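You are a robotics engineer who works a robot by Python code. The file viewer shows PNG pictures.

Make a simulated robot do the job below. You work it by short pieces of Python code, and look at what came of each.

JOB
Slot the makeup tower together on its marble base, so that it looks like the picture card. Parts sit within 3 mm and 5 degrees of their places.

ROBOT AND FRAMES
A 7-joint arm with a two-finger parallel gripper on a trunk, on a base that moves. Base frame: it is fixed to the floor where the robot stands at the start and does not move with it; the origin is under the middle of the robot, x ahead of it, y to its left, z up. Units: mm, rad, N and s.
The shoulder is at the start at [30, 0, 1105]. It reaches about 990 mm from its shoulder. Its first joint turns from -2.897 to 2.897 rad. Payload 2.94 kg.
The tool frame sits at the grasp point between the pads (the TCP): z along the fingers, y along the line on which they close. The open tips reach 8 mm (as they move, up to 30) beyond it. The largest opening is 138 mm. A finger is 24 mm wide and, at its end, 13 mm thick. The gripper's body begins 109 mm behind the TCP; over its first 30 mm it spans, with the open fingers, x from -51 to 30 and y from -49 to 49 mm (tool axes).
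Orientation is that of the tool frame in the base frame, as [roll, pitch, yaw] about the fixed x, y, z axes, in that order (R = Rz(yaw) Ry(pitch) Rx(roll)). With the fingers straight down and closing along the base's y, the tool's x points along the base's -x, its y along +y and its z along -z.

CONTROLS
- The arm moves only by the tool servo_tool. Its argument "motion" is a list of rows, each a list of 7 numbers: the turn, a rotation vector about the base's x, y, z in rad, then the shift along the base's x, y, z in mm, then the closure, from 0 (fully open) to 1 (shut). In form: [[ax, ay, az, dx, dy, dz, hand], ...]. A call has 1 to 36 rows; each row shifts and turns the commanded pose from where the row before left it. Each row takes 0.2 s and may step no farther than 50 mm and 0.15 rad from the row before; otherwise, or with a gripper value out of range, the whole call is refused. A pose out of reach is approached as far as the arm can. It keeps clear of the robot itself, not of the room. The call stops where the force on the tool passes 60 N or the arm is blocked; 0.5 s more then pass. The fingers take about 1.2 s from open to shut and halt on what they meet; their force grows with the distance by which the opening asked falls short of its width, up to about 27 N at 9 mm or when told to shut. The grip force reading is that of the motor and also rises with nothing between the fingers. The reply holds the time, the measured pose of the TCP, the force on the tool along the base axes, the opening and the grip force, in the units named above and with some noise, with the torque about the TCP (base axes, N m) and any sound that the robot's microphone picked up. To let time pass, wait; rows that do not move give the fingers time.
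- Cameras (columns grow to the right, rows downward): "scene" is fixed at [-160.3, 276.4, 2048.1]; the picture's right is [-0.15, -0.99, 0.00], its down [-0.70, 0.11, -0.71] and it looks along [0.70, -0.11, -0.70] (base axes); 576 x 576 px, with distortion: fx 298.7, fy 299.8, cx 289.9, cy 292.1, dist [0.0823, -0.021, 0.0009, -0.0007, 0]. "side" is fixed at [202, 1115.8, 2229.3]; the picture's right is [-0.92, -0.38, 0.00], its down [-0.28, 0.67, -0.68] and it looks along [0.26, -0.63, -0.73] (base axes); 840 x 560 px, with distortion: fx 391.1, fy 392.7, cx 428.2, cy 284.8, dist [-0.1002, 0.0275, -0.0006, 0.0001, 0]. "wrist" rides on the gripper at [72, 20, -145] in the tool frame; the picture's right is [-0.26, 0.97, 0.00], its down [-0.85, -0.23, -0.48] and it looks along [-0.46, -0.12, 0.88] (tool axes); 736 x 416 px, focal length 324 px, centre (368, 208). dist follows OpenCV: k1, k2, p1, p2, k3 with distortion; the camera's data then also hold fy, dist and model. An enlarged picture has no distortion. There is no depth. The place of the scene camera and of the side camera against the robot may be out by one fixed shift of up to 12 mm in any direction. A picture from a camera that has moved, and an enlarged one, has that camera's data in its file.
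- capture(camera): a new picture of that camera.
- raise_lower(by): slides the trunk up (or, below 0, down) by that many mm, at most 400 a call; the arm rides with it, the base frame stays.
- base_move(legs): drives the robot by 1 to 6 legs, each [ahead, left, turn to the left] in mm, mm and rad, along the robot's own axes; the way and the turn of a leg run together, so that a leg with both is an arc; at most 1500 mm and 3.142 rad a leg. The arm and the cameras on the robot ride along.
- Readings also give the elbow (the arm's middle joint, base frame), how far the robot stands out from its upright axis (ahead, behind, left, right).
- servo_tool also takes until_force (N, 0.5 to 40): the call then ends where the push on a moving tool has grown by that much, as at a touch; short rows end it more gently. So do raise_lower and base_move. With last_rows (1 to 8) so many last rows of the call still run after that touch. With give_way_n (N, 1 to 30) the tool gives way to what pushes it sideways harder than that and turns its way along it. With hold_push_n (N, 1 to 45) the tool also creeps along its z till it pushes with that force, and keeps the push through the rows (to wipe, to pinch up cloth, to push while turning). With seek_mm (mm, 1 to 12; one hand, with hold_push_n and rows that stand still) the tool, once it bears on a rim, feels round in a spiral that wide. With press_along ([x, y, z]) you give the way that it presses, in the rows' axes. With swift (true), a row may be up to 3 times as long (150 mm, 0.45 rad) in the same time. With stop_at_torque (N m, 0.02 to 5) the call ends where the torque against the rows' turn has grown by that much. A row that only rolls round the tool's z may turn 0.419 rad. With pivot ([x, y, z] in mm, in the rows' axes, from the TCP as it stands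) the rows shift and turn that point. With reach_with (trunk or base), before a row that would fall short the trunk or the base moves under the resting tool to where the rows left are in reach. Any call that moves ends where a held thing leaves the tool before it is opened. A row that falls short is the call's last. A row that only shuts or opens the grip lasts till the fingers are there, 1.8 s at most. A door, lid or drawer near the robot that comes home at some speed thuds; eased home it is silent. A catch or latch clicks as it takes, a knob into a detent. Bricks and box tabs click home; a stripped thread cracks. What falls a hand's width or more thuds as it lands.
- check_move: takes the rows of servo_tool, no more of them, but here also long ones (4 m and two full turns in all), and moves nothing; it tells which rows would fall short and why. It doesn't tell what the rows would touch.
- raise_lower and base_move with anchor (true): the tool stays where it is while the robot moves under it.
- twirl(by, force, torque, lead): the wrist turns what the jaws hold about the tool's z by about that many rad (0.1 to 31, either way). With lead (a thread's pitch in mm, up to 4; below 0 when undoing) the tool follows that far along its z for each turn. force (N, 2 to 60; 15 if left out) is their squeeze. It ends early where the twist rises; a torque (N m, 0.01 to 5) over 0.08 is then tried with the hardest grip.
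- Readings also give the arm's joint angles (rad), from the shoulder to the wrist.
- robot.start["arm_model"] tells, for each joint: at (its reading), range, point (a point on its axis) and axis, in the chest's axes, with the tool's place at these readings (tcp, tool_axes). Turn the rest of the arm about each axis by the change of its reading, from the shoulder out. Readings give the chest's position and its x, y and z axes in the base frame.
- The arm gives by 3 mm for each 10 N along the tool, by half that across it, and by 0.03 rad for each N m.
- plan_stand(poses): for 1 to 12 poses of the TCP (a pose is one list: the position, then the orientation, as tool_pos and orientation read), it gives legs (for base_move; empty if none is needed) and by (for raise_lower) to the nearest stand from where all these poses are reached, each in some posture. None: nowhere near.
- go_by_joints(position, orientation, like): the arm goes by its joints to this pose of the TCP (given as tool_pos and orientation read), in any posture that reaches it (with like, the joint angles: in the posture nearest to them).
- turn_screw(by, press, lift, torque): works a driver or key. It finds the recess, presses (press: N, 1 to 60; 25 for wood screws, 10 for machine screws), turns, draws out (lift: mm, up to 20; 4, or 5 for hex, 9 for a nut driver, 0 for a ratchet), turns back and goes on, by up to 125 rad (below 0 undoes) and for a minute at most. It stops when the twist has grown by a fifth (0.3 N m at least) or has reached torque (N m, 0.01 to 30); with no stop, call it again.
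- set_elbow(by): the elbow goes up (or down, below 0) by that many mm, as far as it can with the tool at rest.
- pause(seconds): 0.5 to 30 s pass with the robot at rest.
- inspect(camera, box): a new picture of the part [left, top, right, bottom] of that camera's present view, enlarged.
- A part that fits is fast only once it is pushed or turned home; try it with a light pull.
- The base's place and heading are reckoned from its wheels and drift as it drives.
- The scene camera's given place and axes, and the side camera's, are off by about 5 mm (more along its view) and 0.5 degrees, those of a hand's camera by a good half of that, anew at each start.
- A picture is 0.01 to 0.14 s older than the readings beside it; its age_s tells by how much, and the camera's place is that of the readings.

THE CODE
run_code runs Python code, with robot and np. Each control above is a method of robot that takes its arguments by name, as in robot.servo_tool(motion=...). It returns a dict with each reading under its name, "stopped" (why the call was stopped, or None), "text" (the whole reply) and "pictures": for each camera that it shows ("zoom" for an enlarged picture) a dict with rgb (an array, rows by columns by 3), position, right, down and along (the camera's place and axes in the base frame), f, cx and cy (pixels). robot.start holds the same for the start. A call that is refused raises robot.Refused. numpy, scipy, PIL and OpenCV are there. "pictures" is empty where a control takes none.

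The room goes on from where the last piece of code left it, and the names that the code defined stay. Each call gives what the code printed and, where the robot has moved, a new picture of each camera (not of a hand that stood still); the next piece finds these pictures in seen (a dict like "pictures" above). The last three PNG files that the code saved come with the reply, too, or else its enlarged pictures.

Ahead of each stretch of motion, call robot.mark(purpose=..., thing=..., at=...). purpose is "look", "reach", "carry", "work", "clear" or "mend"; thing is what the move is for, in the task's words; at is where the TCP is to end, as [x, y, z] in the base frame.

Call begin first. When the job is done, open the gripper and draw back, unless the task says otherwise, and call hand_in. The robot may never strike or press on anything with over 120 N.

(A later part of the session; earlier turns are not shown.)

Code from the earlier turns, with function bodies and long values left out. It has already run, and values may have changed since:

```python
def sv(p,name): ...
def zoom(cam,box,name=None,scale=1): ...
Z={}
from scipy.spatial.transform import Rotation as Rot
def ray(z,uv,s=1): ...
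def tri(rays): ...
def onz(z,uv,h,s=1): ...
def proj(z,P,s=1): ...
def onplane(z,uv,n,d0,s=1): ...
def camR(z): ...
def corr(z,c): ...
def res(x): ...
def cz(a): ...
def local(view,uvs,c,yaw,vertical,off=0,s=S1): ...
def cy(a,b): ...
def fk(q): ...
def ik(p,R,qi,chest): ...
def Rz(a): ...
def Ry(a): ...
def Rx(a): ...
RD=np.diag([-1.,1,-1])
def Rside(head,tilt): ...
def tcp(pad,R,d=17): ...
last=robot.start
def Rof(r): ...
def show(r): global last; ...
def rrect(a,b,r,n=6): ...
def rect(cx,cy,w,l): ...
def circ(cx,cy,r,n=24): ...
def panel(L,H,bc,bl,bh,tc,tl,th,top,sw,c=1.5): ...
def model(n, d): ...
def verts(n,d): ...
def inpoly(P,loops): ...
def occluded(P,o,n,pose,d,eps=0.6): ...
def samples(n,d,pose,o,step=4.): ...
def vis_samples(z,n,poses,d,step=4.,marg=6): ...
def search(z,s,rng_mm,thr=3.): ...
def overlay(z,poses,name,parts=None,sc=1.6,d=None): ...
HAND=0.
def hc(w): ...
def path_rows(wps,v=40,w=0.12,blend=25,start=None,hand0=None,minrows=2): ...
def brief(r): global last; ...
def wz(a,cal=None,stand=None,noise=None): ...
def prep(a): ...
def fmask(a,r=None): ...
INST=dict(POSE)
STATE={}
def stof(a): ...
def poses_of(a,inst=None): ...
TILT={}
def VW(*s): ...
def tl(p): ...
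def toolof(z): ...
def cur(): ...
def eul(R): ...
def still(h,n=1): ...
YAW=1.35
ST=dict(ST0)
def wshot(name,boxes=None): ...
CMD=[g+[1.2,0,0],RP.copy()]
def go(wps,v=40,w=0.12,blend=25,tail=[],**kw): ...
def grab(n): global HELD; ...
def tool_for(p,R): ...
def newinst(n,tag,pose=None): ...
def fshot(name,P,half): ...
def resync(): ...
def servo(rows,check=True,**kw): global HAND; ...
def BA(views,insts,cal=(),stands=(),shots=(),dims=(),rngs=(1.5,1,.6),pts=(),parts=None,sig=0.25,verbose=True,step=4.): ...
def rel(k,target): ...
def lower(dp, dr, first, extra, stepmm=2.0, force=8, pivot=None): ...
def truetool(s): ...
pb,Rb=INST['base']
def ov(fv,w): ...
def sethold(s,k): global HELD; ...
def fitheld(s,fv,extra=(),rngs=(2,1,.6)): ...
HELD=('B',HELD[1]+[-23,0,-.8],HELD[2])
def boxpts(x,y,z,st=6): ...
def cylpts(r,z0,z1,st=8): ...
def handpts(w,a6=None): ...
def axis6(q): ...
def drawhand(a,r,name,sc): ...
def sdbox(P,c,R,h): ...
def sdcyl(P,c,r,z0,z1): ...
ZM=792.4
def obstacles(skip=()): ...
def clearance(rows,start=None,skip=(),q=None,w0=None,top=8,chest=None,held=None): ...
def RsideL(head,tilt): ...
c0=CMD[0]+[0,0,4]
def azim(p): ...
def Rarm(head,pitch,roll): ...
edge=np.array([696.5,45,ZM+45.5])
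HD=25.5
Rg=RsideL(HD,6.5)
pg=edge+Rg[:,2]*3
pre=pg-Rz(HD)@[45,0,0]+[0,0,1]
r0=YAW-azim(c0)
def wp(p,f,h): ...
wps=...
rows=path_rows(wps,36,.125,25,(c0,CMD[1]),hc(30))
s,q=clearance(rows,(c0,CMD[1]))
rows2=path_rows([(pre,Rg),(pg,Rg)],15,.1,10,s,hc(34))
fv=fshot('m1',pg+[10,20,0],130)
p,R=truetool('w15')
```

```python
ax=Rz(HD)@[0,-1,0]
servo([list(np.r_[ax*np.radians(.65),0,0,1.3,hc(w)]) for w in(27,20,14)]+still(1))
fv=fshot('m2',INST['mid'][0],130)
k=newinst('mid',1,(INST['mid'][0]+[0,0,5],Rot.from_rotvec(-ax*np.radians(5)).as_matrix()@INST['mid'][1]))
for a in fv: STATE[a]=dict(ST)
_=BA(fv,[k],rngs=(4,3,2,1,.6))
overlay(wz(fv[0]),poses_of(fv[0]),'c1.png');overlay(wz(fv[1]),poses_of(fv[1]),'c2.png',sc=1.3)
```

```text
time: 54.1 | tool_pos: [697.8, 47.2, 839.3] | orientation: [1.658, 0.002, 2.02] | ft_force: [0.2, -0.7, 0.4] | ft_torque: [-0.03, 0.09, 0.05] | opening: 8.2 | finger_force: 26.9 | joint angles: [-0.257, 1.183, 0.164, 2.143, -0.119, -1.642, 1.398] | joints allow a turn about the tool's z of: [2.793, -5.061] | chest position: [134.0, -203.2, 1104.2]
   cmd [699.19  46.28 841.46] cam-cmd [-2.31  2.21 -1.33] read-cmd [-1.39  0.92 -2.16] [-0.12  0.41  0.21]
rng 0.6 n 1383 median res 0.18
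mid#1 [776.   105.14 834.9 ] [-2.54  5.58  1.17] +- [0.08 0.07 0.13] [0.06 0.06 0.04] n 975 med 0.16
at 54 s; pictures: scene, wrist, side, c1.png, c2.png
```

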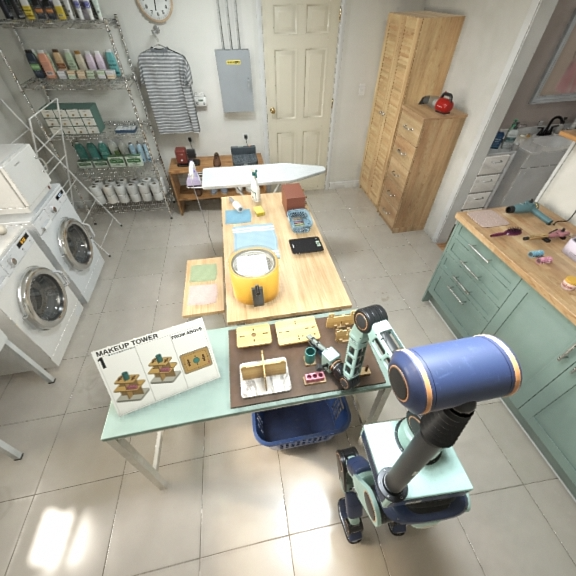

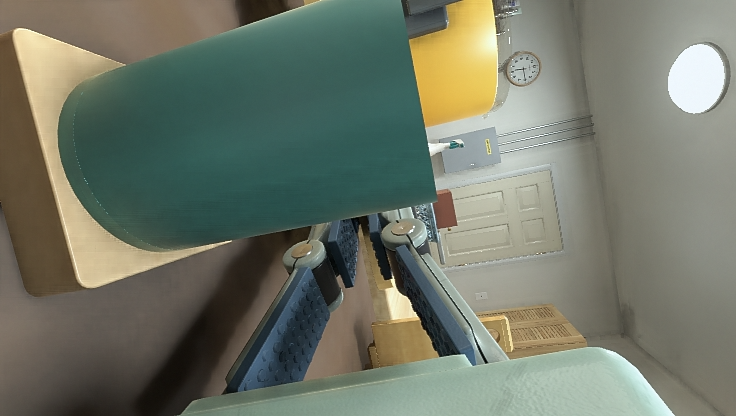

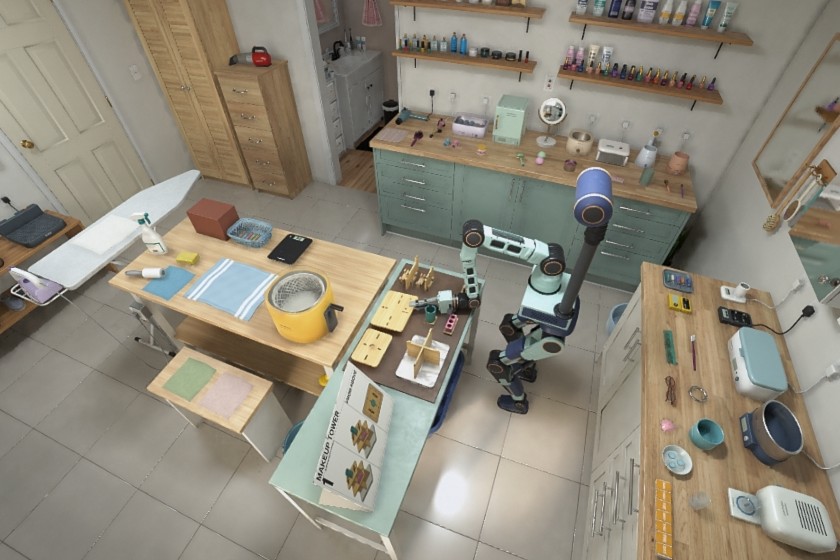

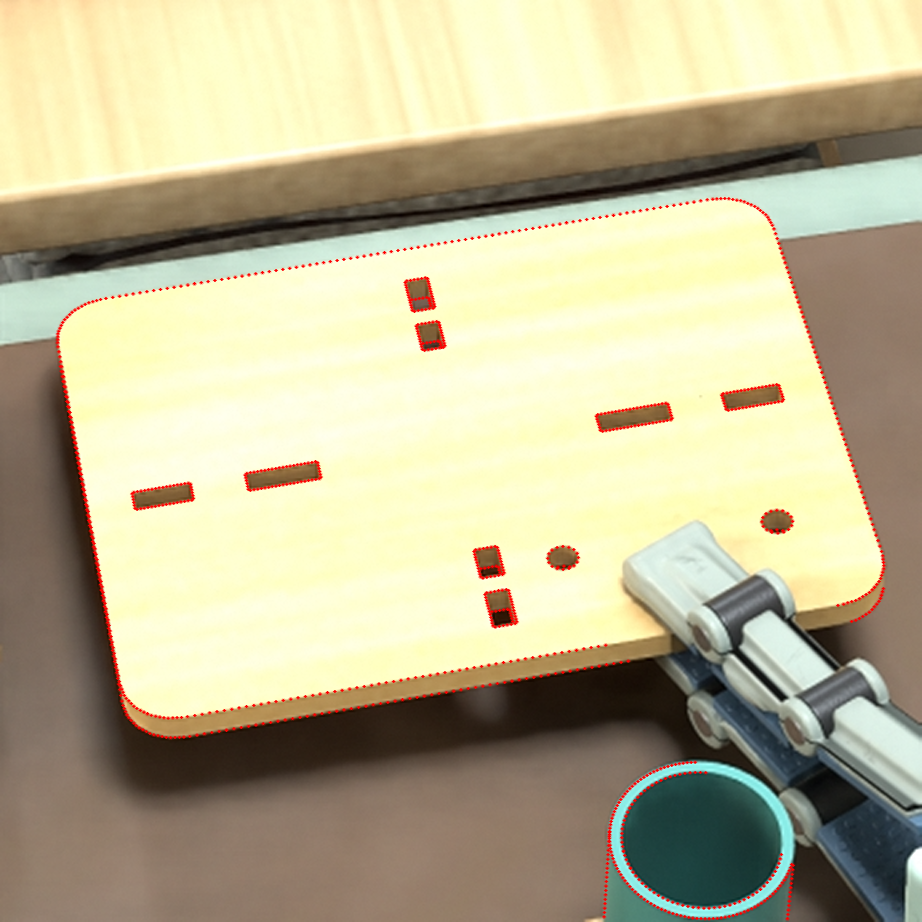

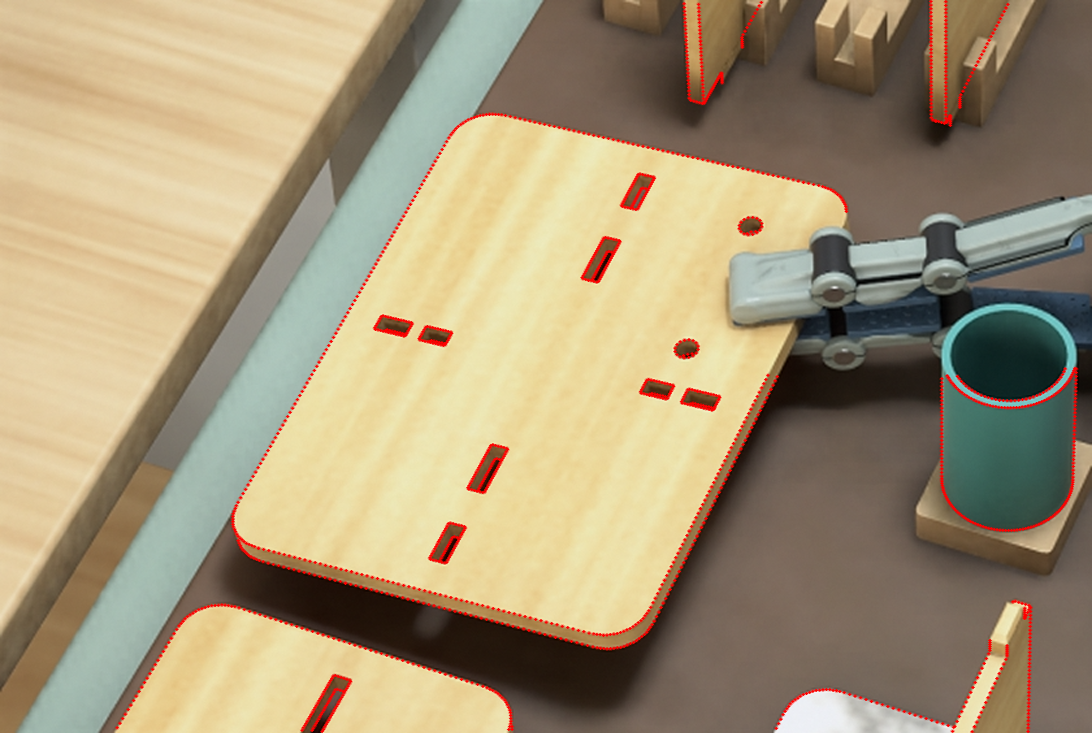

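```python
CMD[0]=CMD[0]+[-.8,.5,-1.2];CMD[1]=Rot.from_rotvec(np.radians([-.05,.35,.15])).as_matrix()@CMD[1]
grab('mid');print(HELD[1])
TM=(pb+[0,0,108.2],Rb);pT,RT=tool_for(*TM);print(pT,eul(RT))
wps=[(CMD[0]+[0,0,25],CMD[1]),(CMD[0]+[0,0,125],RT),(pT+[8,-8,56],RT),(pT+[0,0,19],RT)]
rows=path_rows(wps,28,.1,22,tuple(CMD));clearance(rows,skip=['mid'],held=HELD)
robot.mark(purpose='carry',thing='big shelf',at=list(pT))
servo(rows)
k=newinst('mid',2);wshot('w16');fv=fshot('m3',pb+[0,0,90],135)
fitheld('w16',fv,rngs=(4,3,2,1,.6));rel(k,TM);ov(fv,'w16_1')
```

```text
[19.    2.74 95.34]
[478.22 231.29 913.67] [ 88.76  -0.11 115.7 ]
19 rows; [(('held', 'A'), 12.8, 18), (('held', 'B'), 13.0, 18), (('body', 'mat'), 14.6, 0), (('body', 'lipstand'), 17.6, 0), (('body', 'cupstand'), 18.2, 0), (('knuckle', 'cupstand'), 19.3, 0), (('knuckle', 'cup'), 21.5, 0), (('j6', 'pinblock'), 24.7, 0)] q [-1.35  0.97  0.01  2.25  0.91 -1.64  1.63]
time: 58.4 | tool_pos: [480.1, 232.3, 932.4] | orientation: [1.547, -0.005, 2.026] | ft_force: [-0.1, -0.4, -2.1] | ft_torque: [-0.12, 0.15, -0.05] | opening: 8.2 | finger_force: 26.8 | joint angles: [-0.988, 1.031, 0.363, 2.244, 0.71, -1.874, 1.408] | joints allow a turn about the tool's z of: [1.745, -4.712] | chest position: [133.7, -204.0, 1104.5]
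   cmd [478.22 231.29 932.67] cam-cmd [0.01 0.78 0.63] read-cmd [ 1.88  1.01 -0.27] [0.16 0.07 0.39]
rng 0.6 n 2700 median res 0.21
mid#2 [557.06 290.5  938.15] [0.32 0.05 1.59] +- [0.05 0.05 0.06] [0.04 0.04 0.04] n 1260 med 0.17
n w16 [-0.11 -0.21  0.95] [-0.1   0.05 -0.05] +- [0.17 0.16 0.1 ] [0.03 0.04 0.02]
held [18.54  2.82 95.74] [  87.22  -65.59 -177.37]
true-cmd [0.96 0.66 0.52] [0.1  0.05 0.28]
to go [ -1.24  -0.8  -19.63] [-0.32 -0.06 -0.26]
at 58 s; pictures: scene, wrist, side, c1.png, c2.png, c3.png
```

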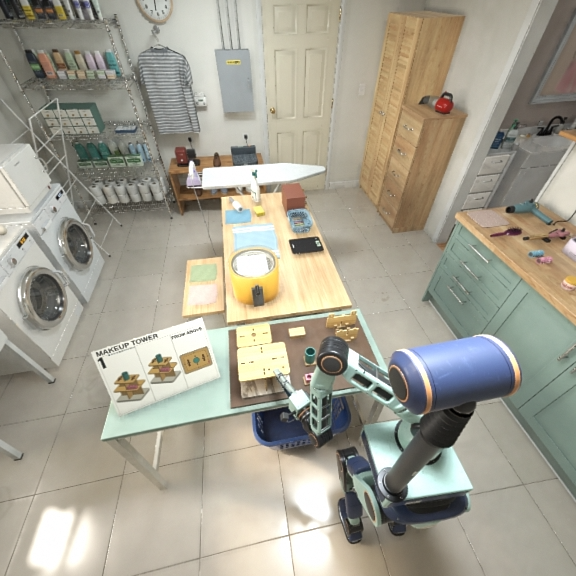

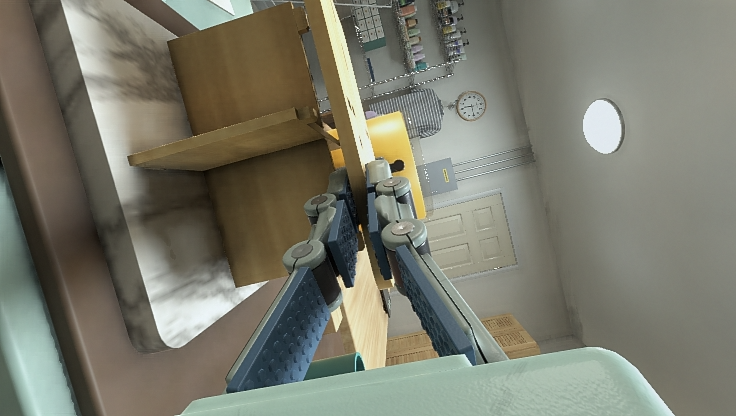

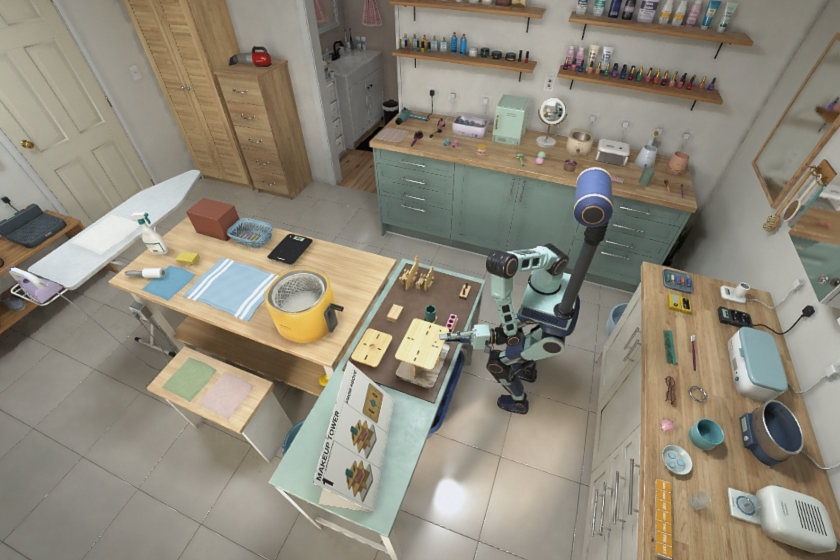

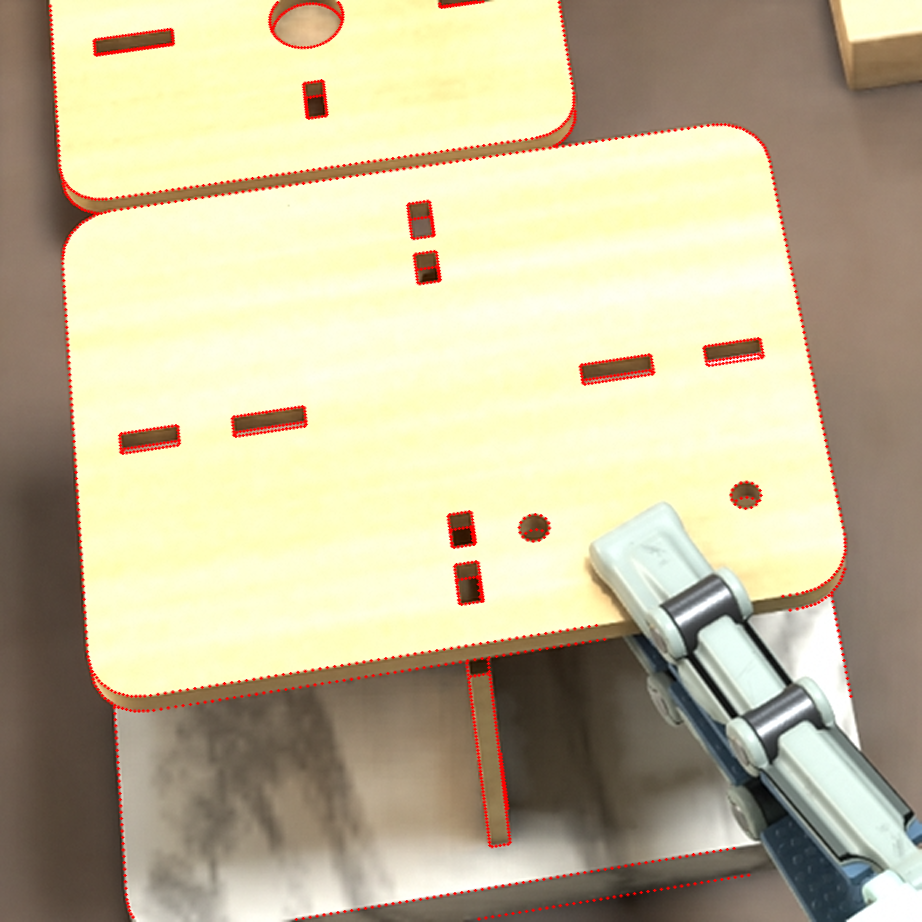

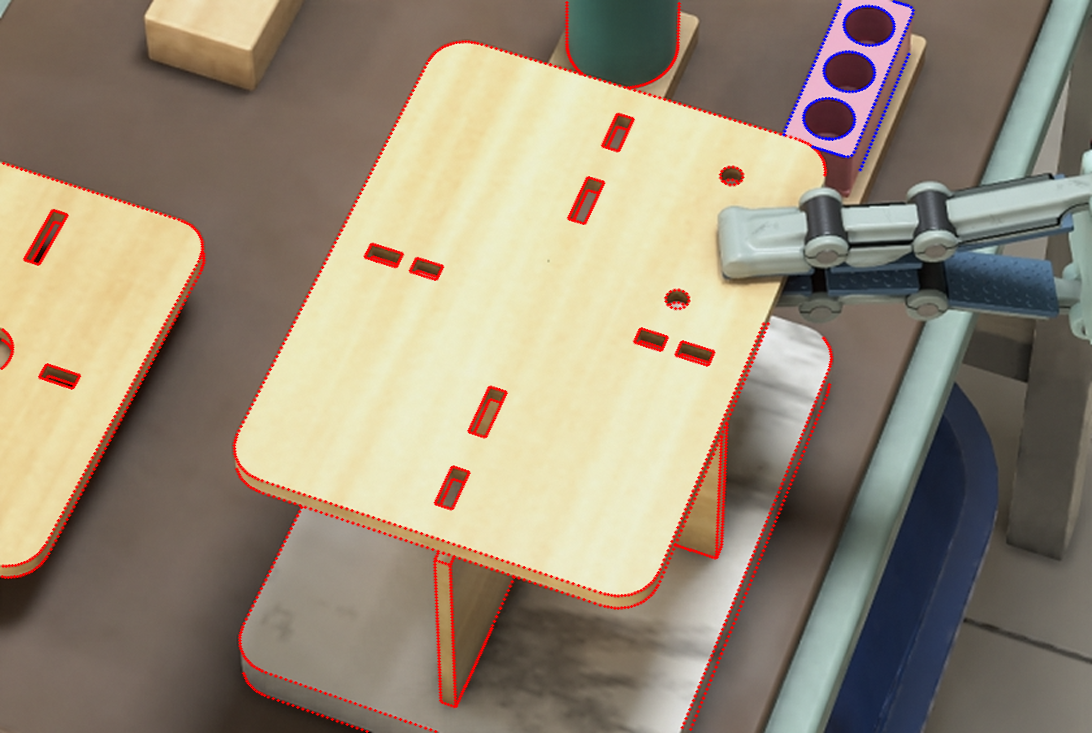

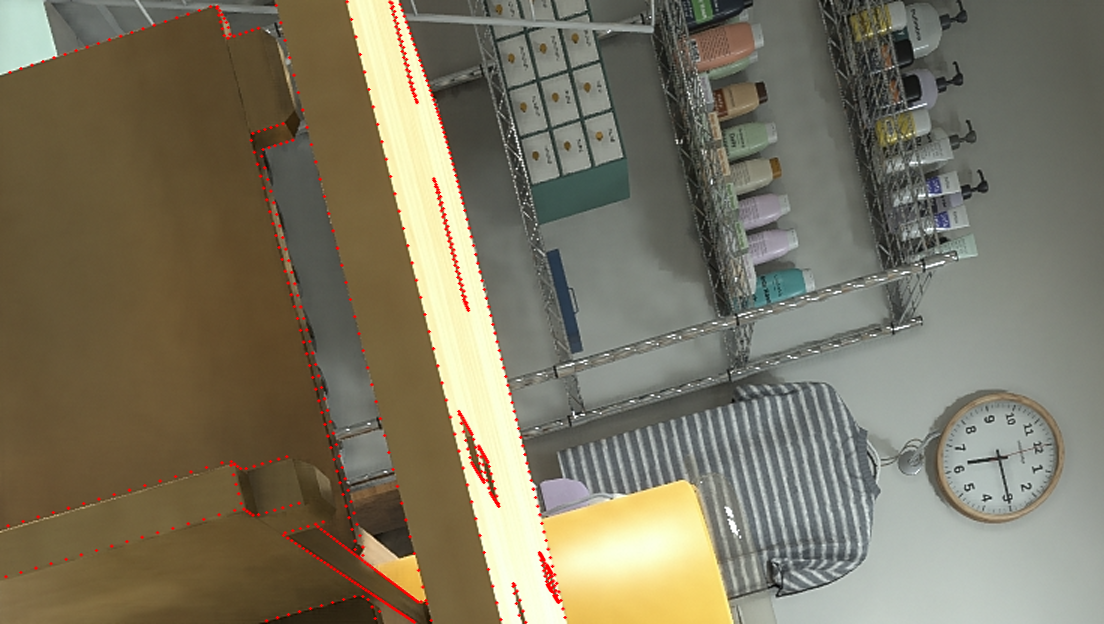

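```python
def approach(k,T,gap,gain=1.):
    dp,dr=rel(k,T);sh=np.array([dp[0]*gain,dp[1]*gain,dp[2]+gap])+np.cross(dr*gain,CMD[0]-INST[k][0])
    return servo([list(np.r_[dr*gain*f,sh*f,HAND]) for f in(.35,.4,.25)])
TM=(np.array([555.65,290.0,TM[0][2]]),Rb)
approach(k,TM,10.3)
k=newinst('mid',3);wshot('w17',[[0,0,256,144],[240,0,496,144],[0,125,256,269],[240,125,496,269]]);fv=fshot('m4',pb+[0,0,90],135)
fitheld('w17',fv);rel(k,TM);sv(Z['w17_1'],'c1.png')
```

```text
to go [ -1.41  -0.5  -19.63] [-0.32 -0.06 -0.26]
time: 59.3 | tool_pos: [475.7, 231.8, 922.8] | orientation: [1.549, 0.004, 2.017] | ft_force: [-0.2, -0.1, -1.6] | ft_torque: [-0.1, 0.13, 0.0] | opening: 8.2 | finger_force: 27.0 | joint angles: [-1.079, 1.044, 0.279, 2.225, 0.77, -1.84, 1.471] | joints allow a turn about the tool's z of: [1.745, -4.363] | chest position: [134.6, -203.7, 1105.4]
   cmd [476.55 231.11 923.59] cam-cmd [ 0.04  0.17 -1.52] read-cmd [-0.85  0.69 -0.79] [ 0.1  -0.1   0.12]
rng 0.6 n 2511 median res 0.2
mid#3 [555.57 289.55 928.39] [ 0.02 -0.17  1.18] +- [0.05 0.05 0.09] [0.04 0.05 0.04] n 1252 med 0.18
n w17 [ 1.13 -0.84  0.4 ] [-0.04  0.05  0.02] +- [0.2  0.17 0.18] [0.04 0.04 0.03]
held [18.47  2.8  95.81] [  87.18  -65.65 -177.32]
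true-cmd [ 0.59  0.53 -0.17] [ 0.11 -0.14  0.07]
to go [ 0.08  0.45 -9.87] [-0.03  0.17  0.15]
at 59 s; pictures: scene, wrist, side, c1.png
```

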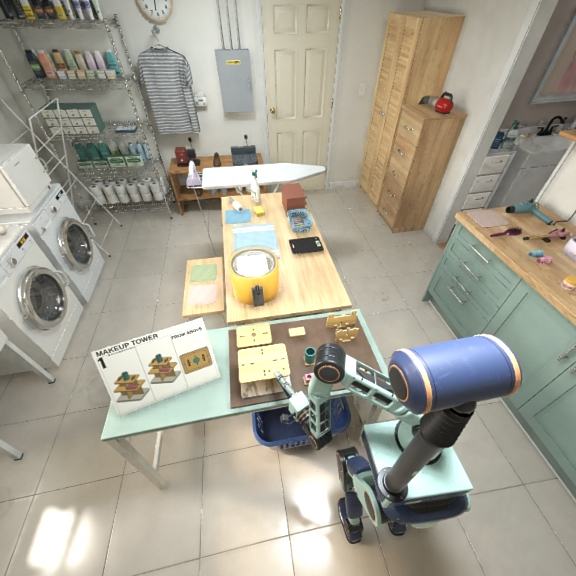

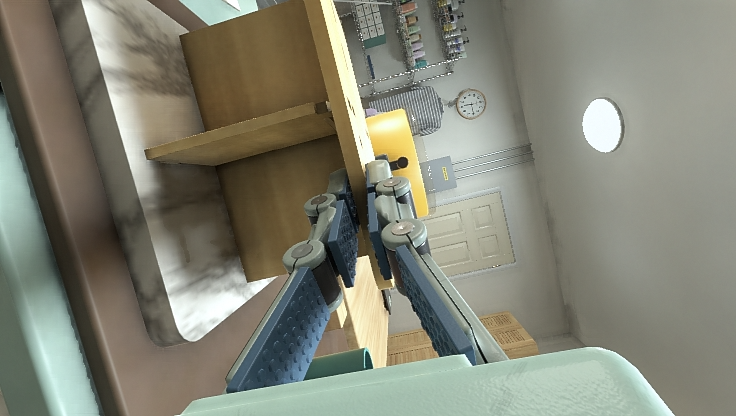

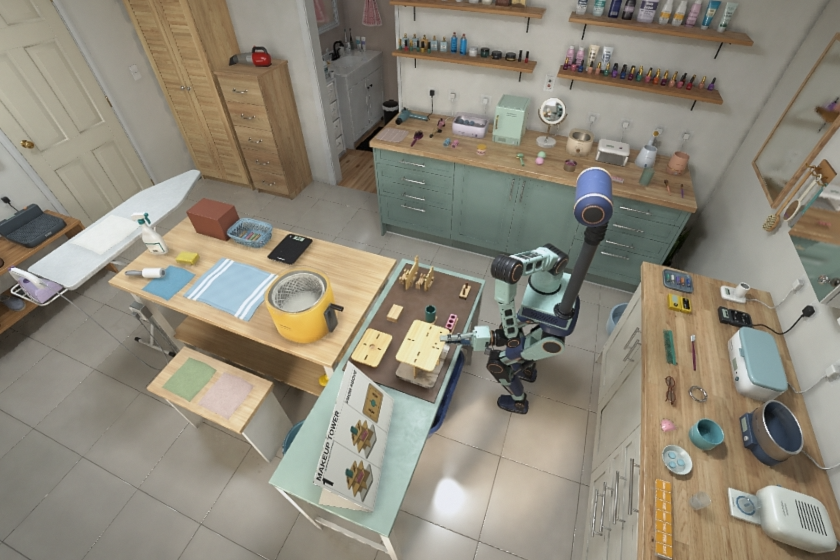

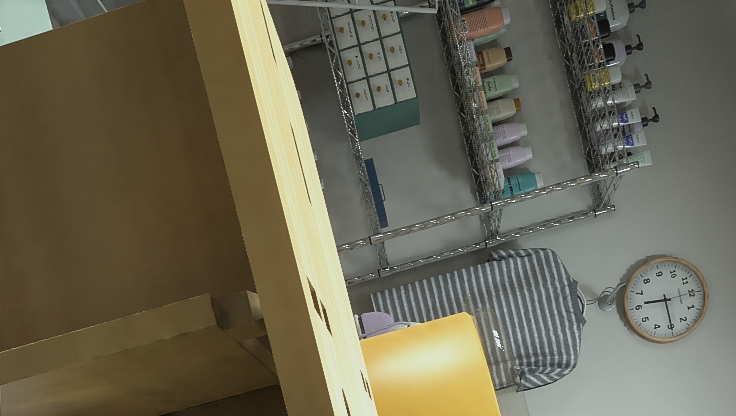

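```python
servo([[0,.002,.001,0,.25,-1,1]]+[[0,0,0,0,0,-1.3,1]]*8,until_force=5)
k=newinst('mid',4);wshot('w18',[[0,0,256,144],[240,0,496,144],[0,125,256,269],[240,125,496,269]]);fv=fshot('m5',pb+[0,0,90],135)
fitheld('w18',fv,rngs=(3,2,1,.6));rel(k,TM);sv(Z['w18_1'],'c3.png');sv(Z[fv[0]],'c1.png');sv(Z[fv[1]],'c2.png')
```

```text
time: 61.4 | tool_pos: [475.9, 231.4, 913.1] | orientation: [1.552, 0.001, 2.015] | ft_force: [-0.6, -0.5, 1.0] | ft_torque: [-0.04, 0.12, 0.01] | opening: 8.2 | finger_force: 26.7 | joint angles: [-1.19, 1.047, 0.171, 2.21, 0.833, -1.773, 1.552] | joints allow a turn about the tool's z of: [1.745, -3.84] | chest position: [134.6, -203.8, 1105.2]
   cmd [476.55 231.36 912.19] cam-cmd [ 0.48 -0.56  0.37] read-cmd [-0.65  0.04  0.91] [ 0.1  -0.03  0.  ]
rng 0.6 n 2425 median res 0.2
mid#4 [555.18 289.19 918.91] [ 0.1  -0.26  1.04] +- [0.06 0.05 0.1 ] [0.05 0.05 0.04] n 1209 med 0.17
n w18 [ 1.02 -0.96 -0.6 ] [ 0.04 -0.01 -0.02] +- [0.21 0.18 0.2 ] [0.04 0.04 0.04]
held [18.07  3.24 95.81] [  87.96  -65.49 -178.06]
true-cmd [0.04 0.25 1.64] [ 0.09 -0.03  0.04]
to go [ 0.47  0.81 -0.4 ] [-0.11  0.25  0.29]
at 61 s; pictures: scene, wrist, side, c3.png, c1.png, c2.png
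```

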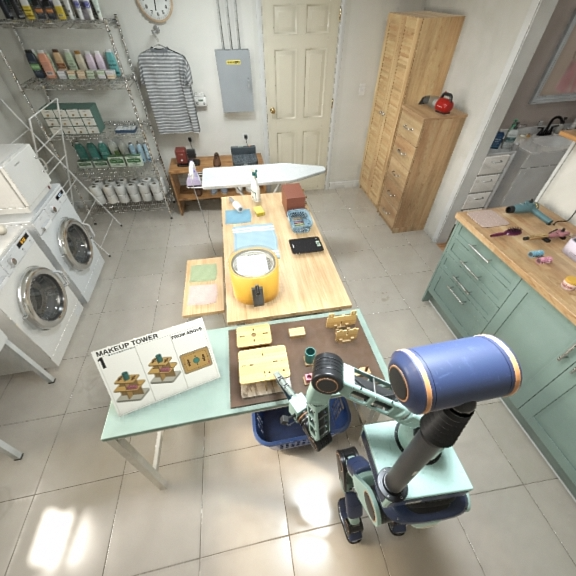

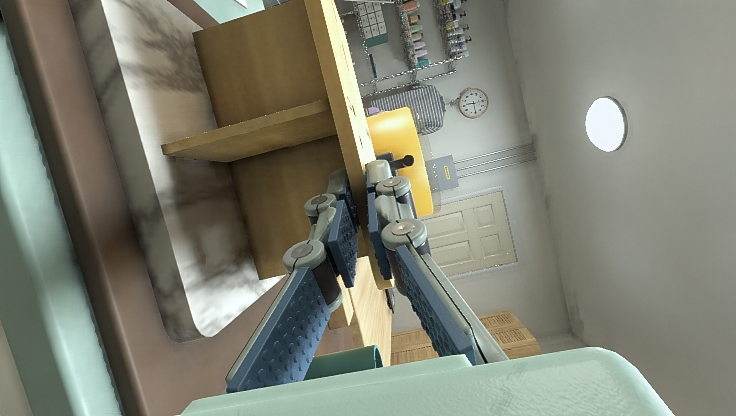

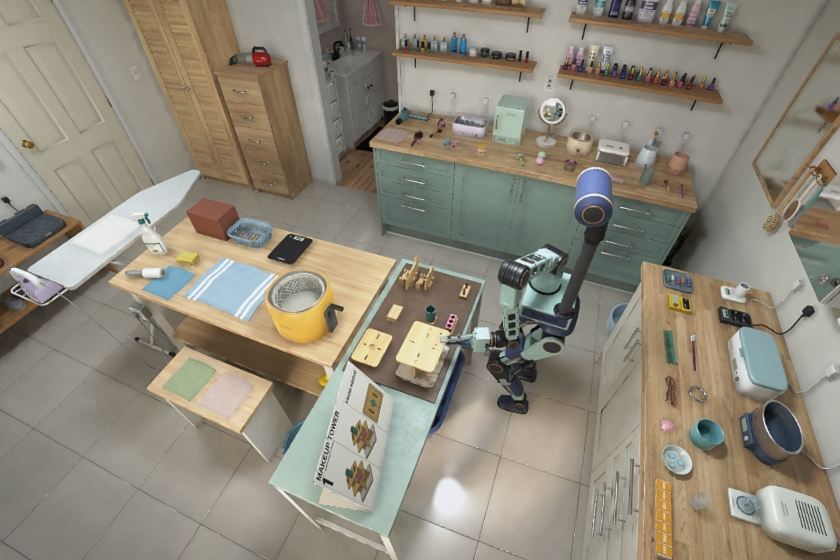

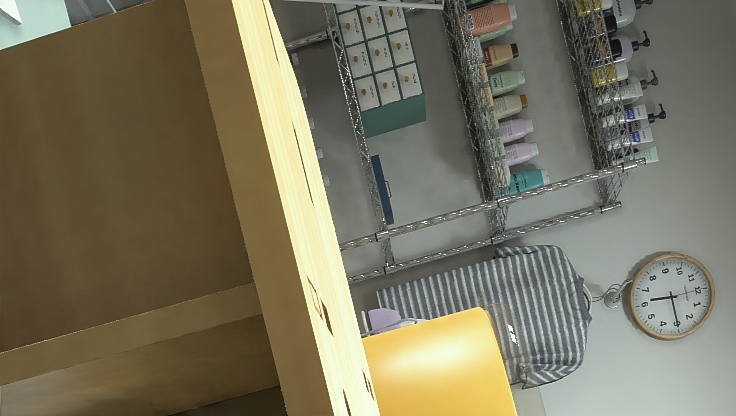

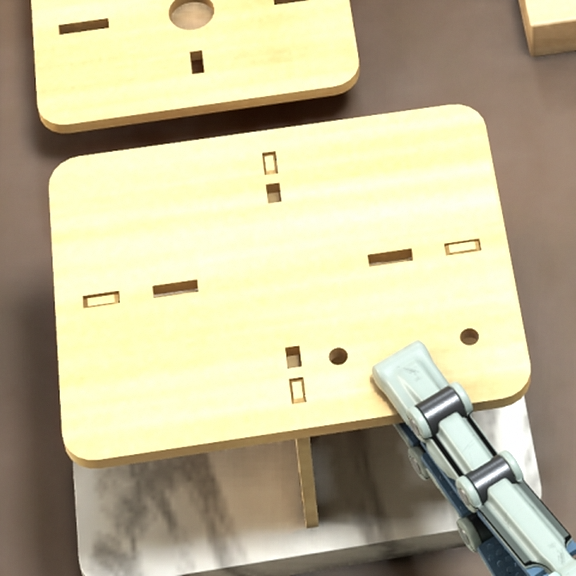

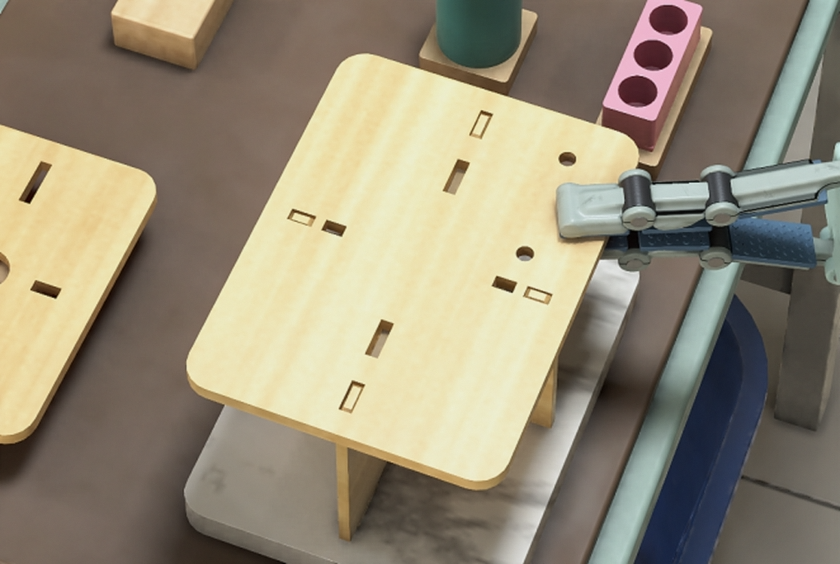

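```python
RP2=Rz(-90+YAW)@RD
g=INST['C'][0]+[0,0,70]
c0=CMD[0]+[0,0,1.4]
newinst('mid','f',INST['mid#4']);TILT['mid#f']=.01
def wp2(p,pitch,head=None): 
    h=azim(p) if head is None else head
    return (np.array(p,float),Rarm(h,pitch,-90+(YAW-h)*(1-pitch/90)**2))
wps=[(c0+Rz(HD)@[-50,-6,0],CMD[1]),wp2([490,110,960],76,30),wp2([575,10,1000],52),wp2([660,-85,1000],20),(g+[0,0,75],RP2),(g,RP2)]
rows=path_rows(wps,36,.125,16,(c0,CMD[1]),hc(28));clearance(rows,(c0,CMD[1]))
print(robot.check_move(motion=rows)['text']);print(np.array(rows)[:5,3:6])
```

```text
row 4 ik err 16.7 [-1.44  0.8  -0.18  2.57  0.79 -1.46  1.82]
row 5 ik err 43.7 [-2.33  1.5  -1.18  2.57  0.24 -0.69  3.  ]
row 6 ik err 53.6 [-2.16  1.26 -1.33  2.57 -0.15 -0.74  3.  ]
row 7 ik err 46.3 [-1.99  0.95 -1.44  2.57 -0.5  -0.76  2.89]
row 8 ik err 26.6 [-1.84  0.5  -1.4   2.57 -0.55 -0.58  2.51]
21 rows; [(('tip', 'mid'), -0.1, 3), (('tip', 'C'), 11.0, 18), (('knuckle', 'mid'), 16.3, 0), (('knuckle', 'C'), 16.5, 20), (('tip', 'holderC'), 20.2, 20), (('tip', 'holderB'), 21.0, 20), (('tip', 'B'), 35.9, 0), (('knuckle', 'holderB'), 48.4, 20)] q [-0.13  0.7  -0.    1.6   0.    0.84  1.68]
would fall short: row 5, 6, 7, 8, 9, 10, 11, 12, 13, 14, 15, 16 (row 5: joint 4 at its end (1 is at the shoulder); short by 19.0 mm and 0.035 rad; another posture of the arm reaches the last pose; with reach_with the robot looks for a place from which the rows are in reach)
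[[ -7.27  -4.6    0.  ]
 [-19.35 -12.28   0.01]
 [ -7.87 -23.56   6.64]
 [ 16.78 -28.38  13.94]
 [ 16.84 -28.39  13.96]]
at 61 s; pictures: scene, wrist, side
```

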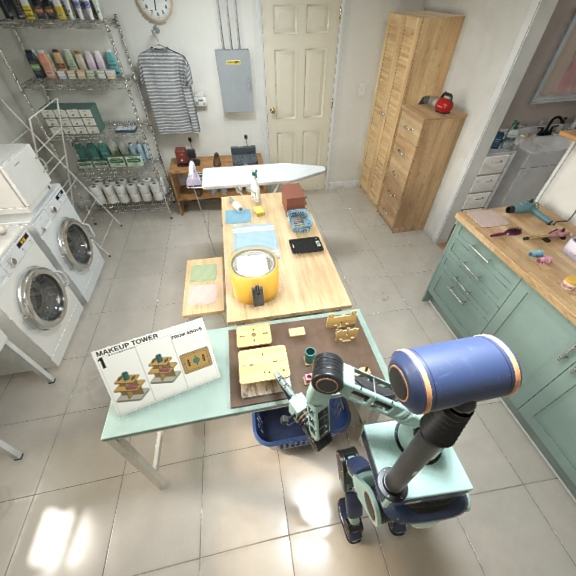

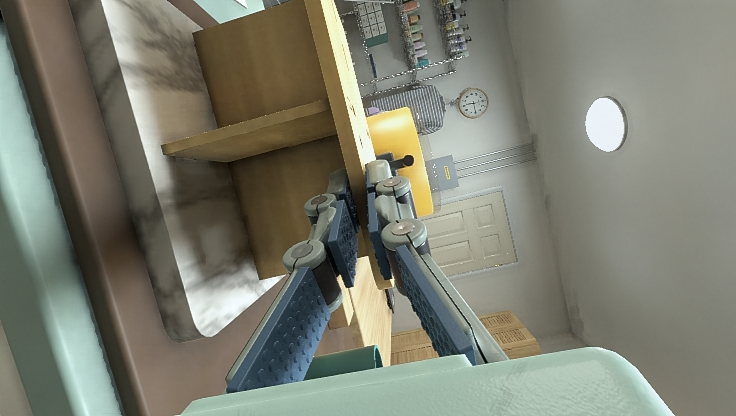

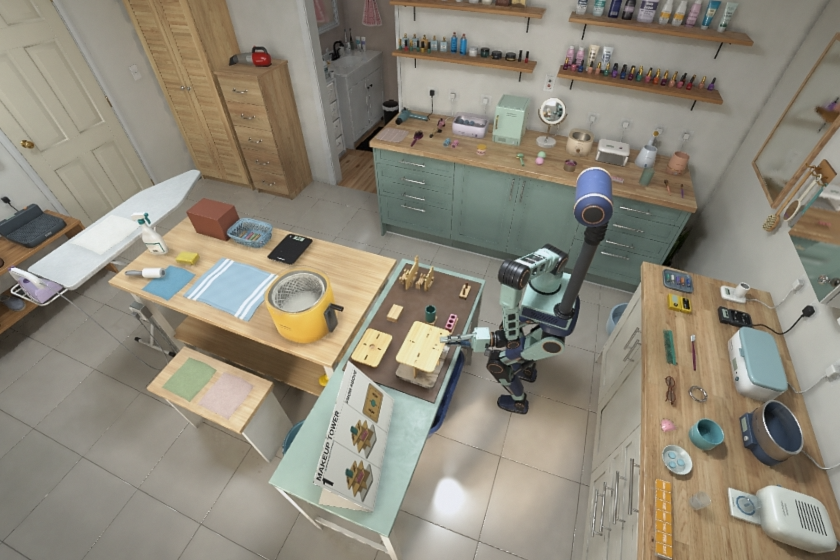

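```python
b=c0+Rz(HD)@[-52,0,0]
wps=[(b,CMD[1]),(b+[0,0,65],CMD[1]),wp2([580,170,990],68,34),wp2([660,50,990],42),wp2([695,-75,990],15),(g+[0,0,75],RP2),(g,RP2)]
rows=path_rows(wps,36,.125,16,(c0,CMD[1]),hc(28));clearance(rows,(c0,CMD[1]))
t=robot.check_move(motion=rows)['text'];print(t);print(np.array(rows)[:6,3:6])
```

```text
23 rows; [(('tip', 'mid'), 9.2, 0), (('tip', 'C'), 11.0, 20), (('knuckle', 'mid'), 16.5, 0), (('knuckle', 'C'), 16.5, 22), (('tip', 'holderC'), 20.2, 22), (('tip', 'holderB'), 21.0, 22), (('tip', 'B'), 34.9, 0), (('tip', 'A'), 36.9, 7)] q [-0.13  0.7  -0.    1.6   0.    0.84  1.68]
every row is in reach
[[ -7.62  -3.64   0.  ]
 [-20.32  -9.69   0.01]
 [-18.88  -9.    14.28]
 [ -0.04  -0.07  35.  ]
 [ 18.83  -4.88  17.12]
 [ 33.96  -8.8    2.6 ]]
at 61 s; pictures: scene, wrist, side
```

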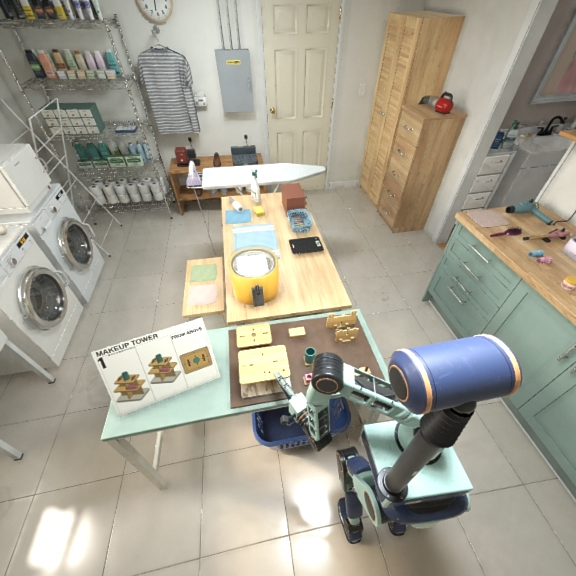

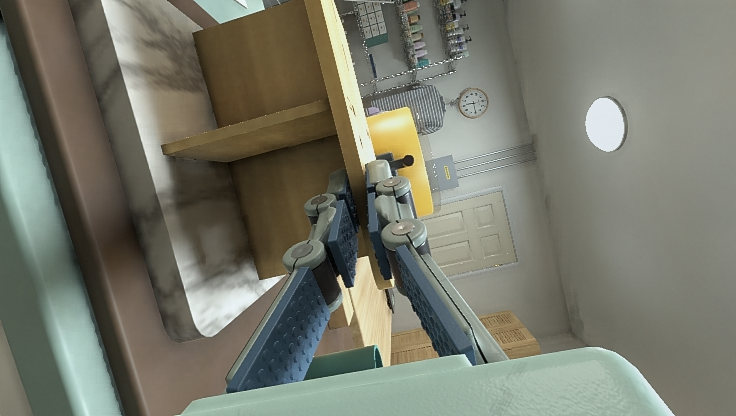

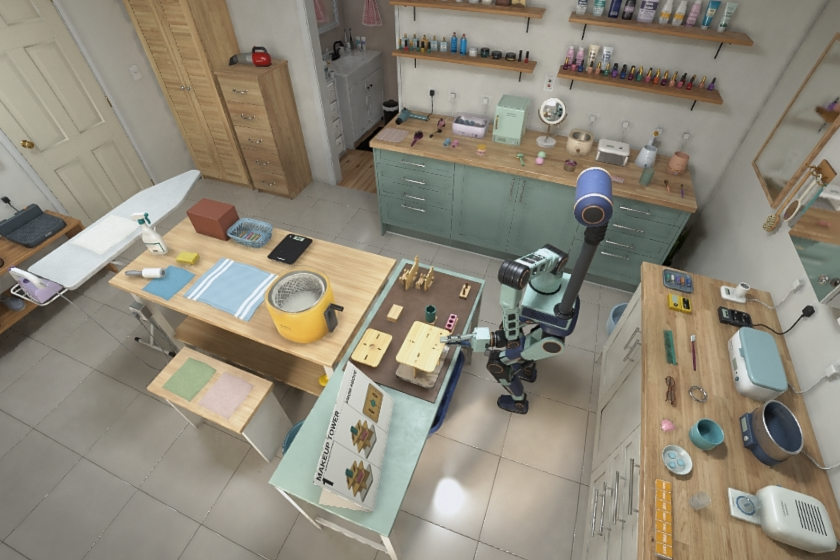

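```python
b=c0+Rz(HD)@[-68,4,0]
wps=[(b,CMD[1]),(b+[4,0,65],CMD[1]),wp2([580,170,990],68,34),wp2([660,50,990],42),wp2([695,-75,990],15),(g+[0,0,85],RP2),(g,RP2)]
rows=path_rows(wps,36,.125,16,(c0,CMD[1]),hc(30));print(np.array(rows)[:5,3:6])
assert robot.check_move(motion=rows)['text'].startswith('every')
robot.mark(purpose='clear',thing='big shelf',at=list(b))
servo([[0,0,0,0,0,1.4,hc(18)]]+still(hc(30)))
robot.mark(purpose='reach',thing='short upper panel',at=list(g))
servo(rows)
wshot('w19',[[240,0,496,144],[240,125,496,269],[480,0,736,144],[0,0,256,144],[480,125,736,269],[0,125,256,269]])
_=BA(VW('w19'),[],shots=['w19'],rngs=(3,2,1,.6));p,R=truetool('w19');print(p-CMD[0],np.degrees(Rot.from_matrix(R@CMD[1].T).as_rotvec()))
fv=fshot('m6',pb+[0,0,70],140);_=BA(fv,['mid#f'],rngs=(1.5,1,.6));ov(fv,'w19_1')
```

```text
[[ -7.85  -3.19   0.  ]
 [-20.92  -8.51   0.  ]
 [-30.32 -12.39   2.4 ]
 [ -1.95  -1.57  31.07]
 [  7.08  -1.15  30.22]]
time: 62.1 | tool_pos: [476.0, 231.3, 913.1] | orientation: [1.552, 0.0, 2.015] | ft_force: [0.0, 0.0, 0.1] | ft_torque: [-0.01, 0.02, -0.01] | opening: 29.7 | finger_force: 0.1 | joint angles: [-1.19, 1.049, 0.171, 2.21, 0.833, -1.773, 1.552] | joints allow a turn about the tool's z of: [1.745, -3.84] | chest position: [134.6, -203.9, 1105.2]
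   cmd [476.55 231.36 913.59] cam-cmd [ 0.58 -0.56 -1.04] read-cmd [-0.55 -0.06 -0.49] [ 0.15 -0.03 -0.  ]
time: 67.3 | tool_pos: [700.5, -132.6, 879.6] | orientation: [3.137, -0.001, 1.6] | ft_force: [0.8, 0.4, 0.8] | ft_torque: [-0.02, -0.02, 0.0] | opening: 29.7 | finger_force: 0.0 | joint angles: [-0.155, 0.698, -0.028, 1.604, 0.026, 0.838, 1.655] | joints allow a turn about the tool's z of: [2.094, -5.411] | chest position: [134.6, -203.9, 1105.8]
   cmd [ 700.6  -132.17  878.85] cam-cmd [-0.12 -0.07  1.03] read-cmd [-0.1  -0.43  0.75] [ 0.12 -0.2   0.27]
rng 0.6 n 430 median res 0.26
n w19 [0.11 0.99 0.43] [-0.06 -0.01 -0.06] +- [0.13 0.17 0.12] [0.05 0.04 0.03]
[-0.33 -1.28  1.2 ] [ 0.07 -0.16  0.32]
rng 0.6 n 2051 median res 0.24
mid#f [555.21 289.07 918.36] [-0.02 -0.07  1.02] +- [0.06 0.05 0.11] [0.06 0.07 0.04] n 1011 med 0.12
at 67 s; pictures: scene, wrist, side, c1.png, c2.png, c3.png
```

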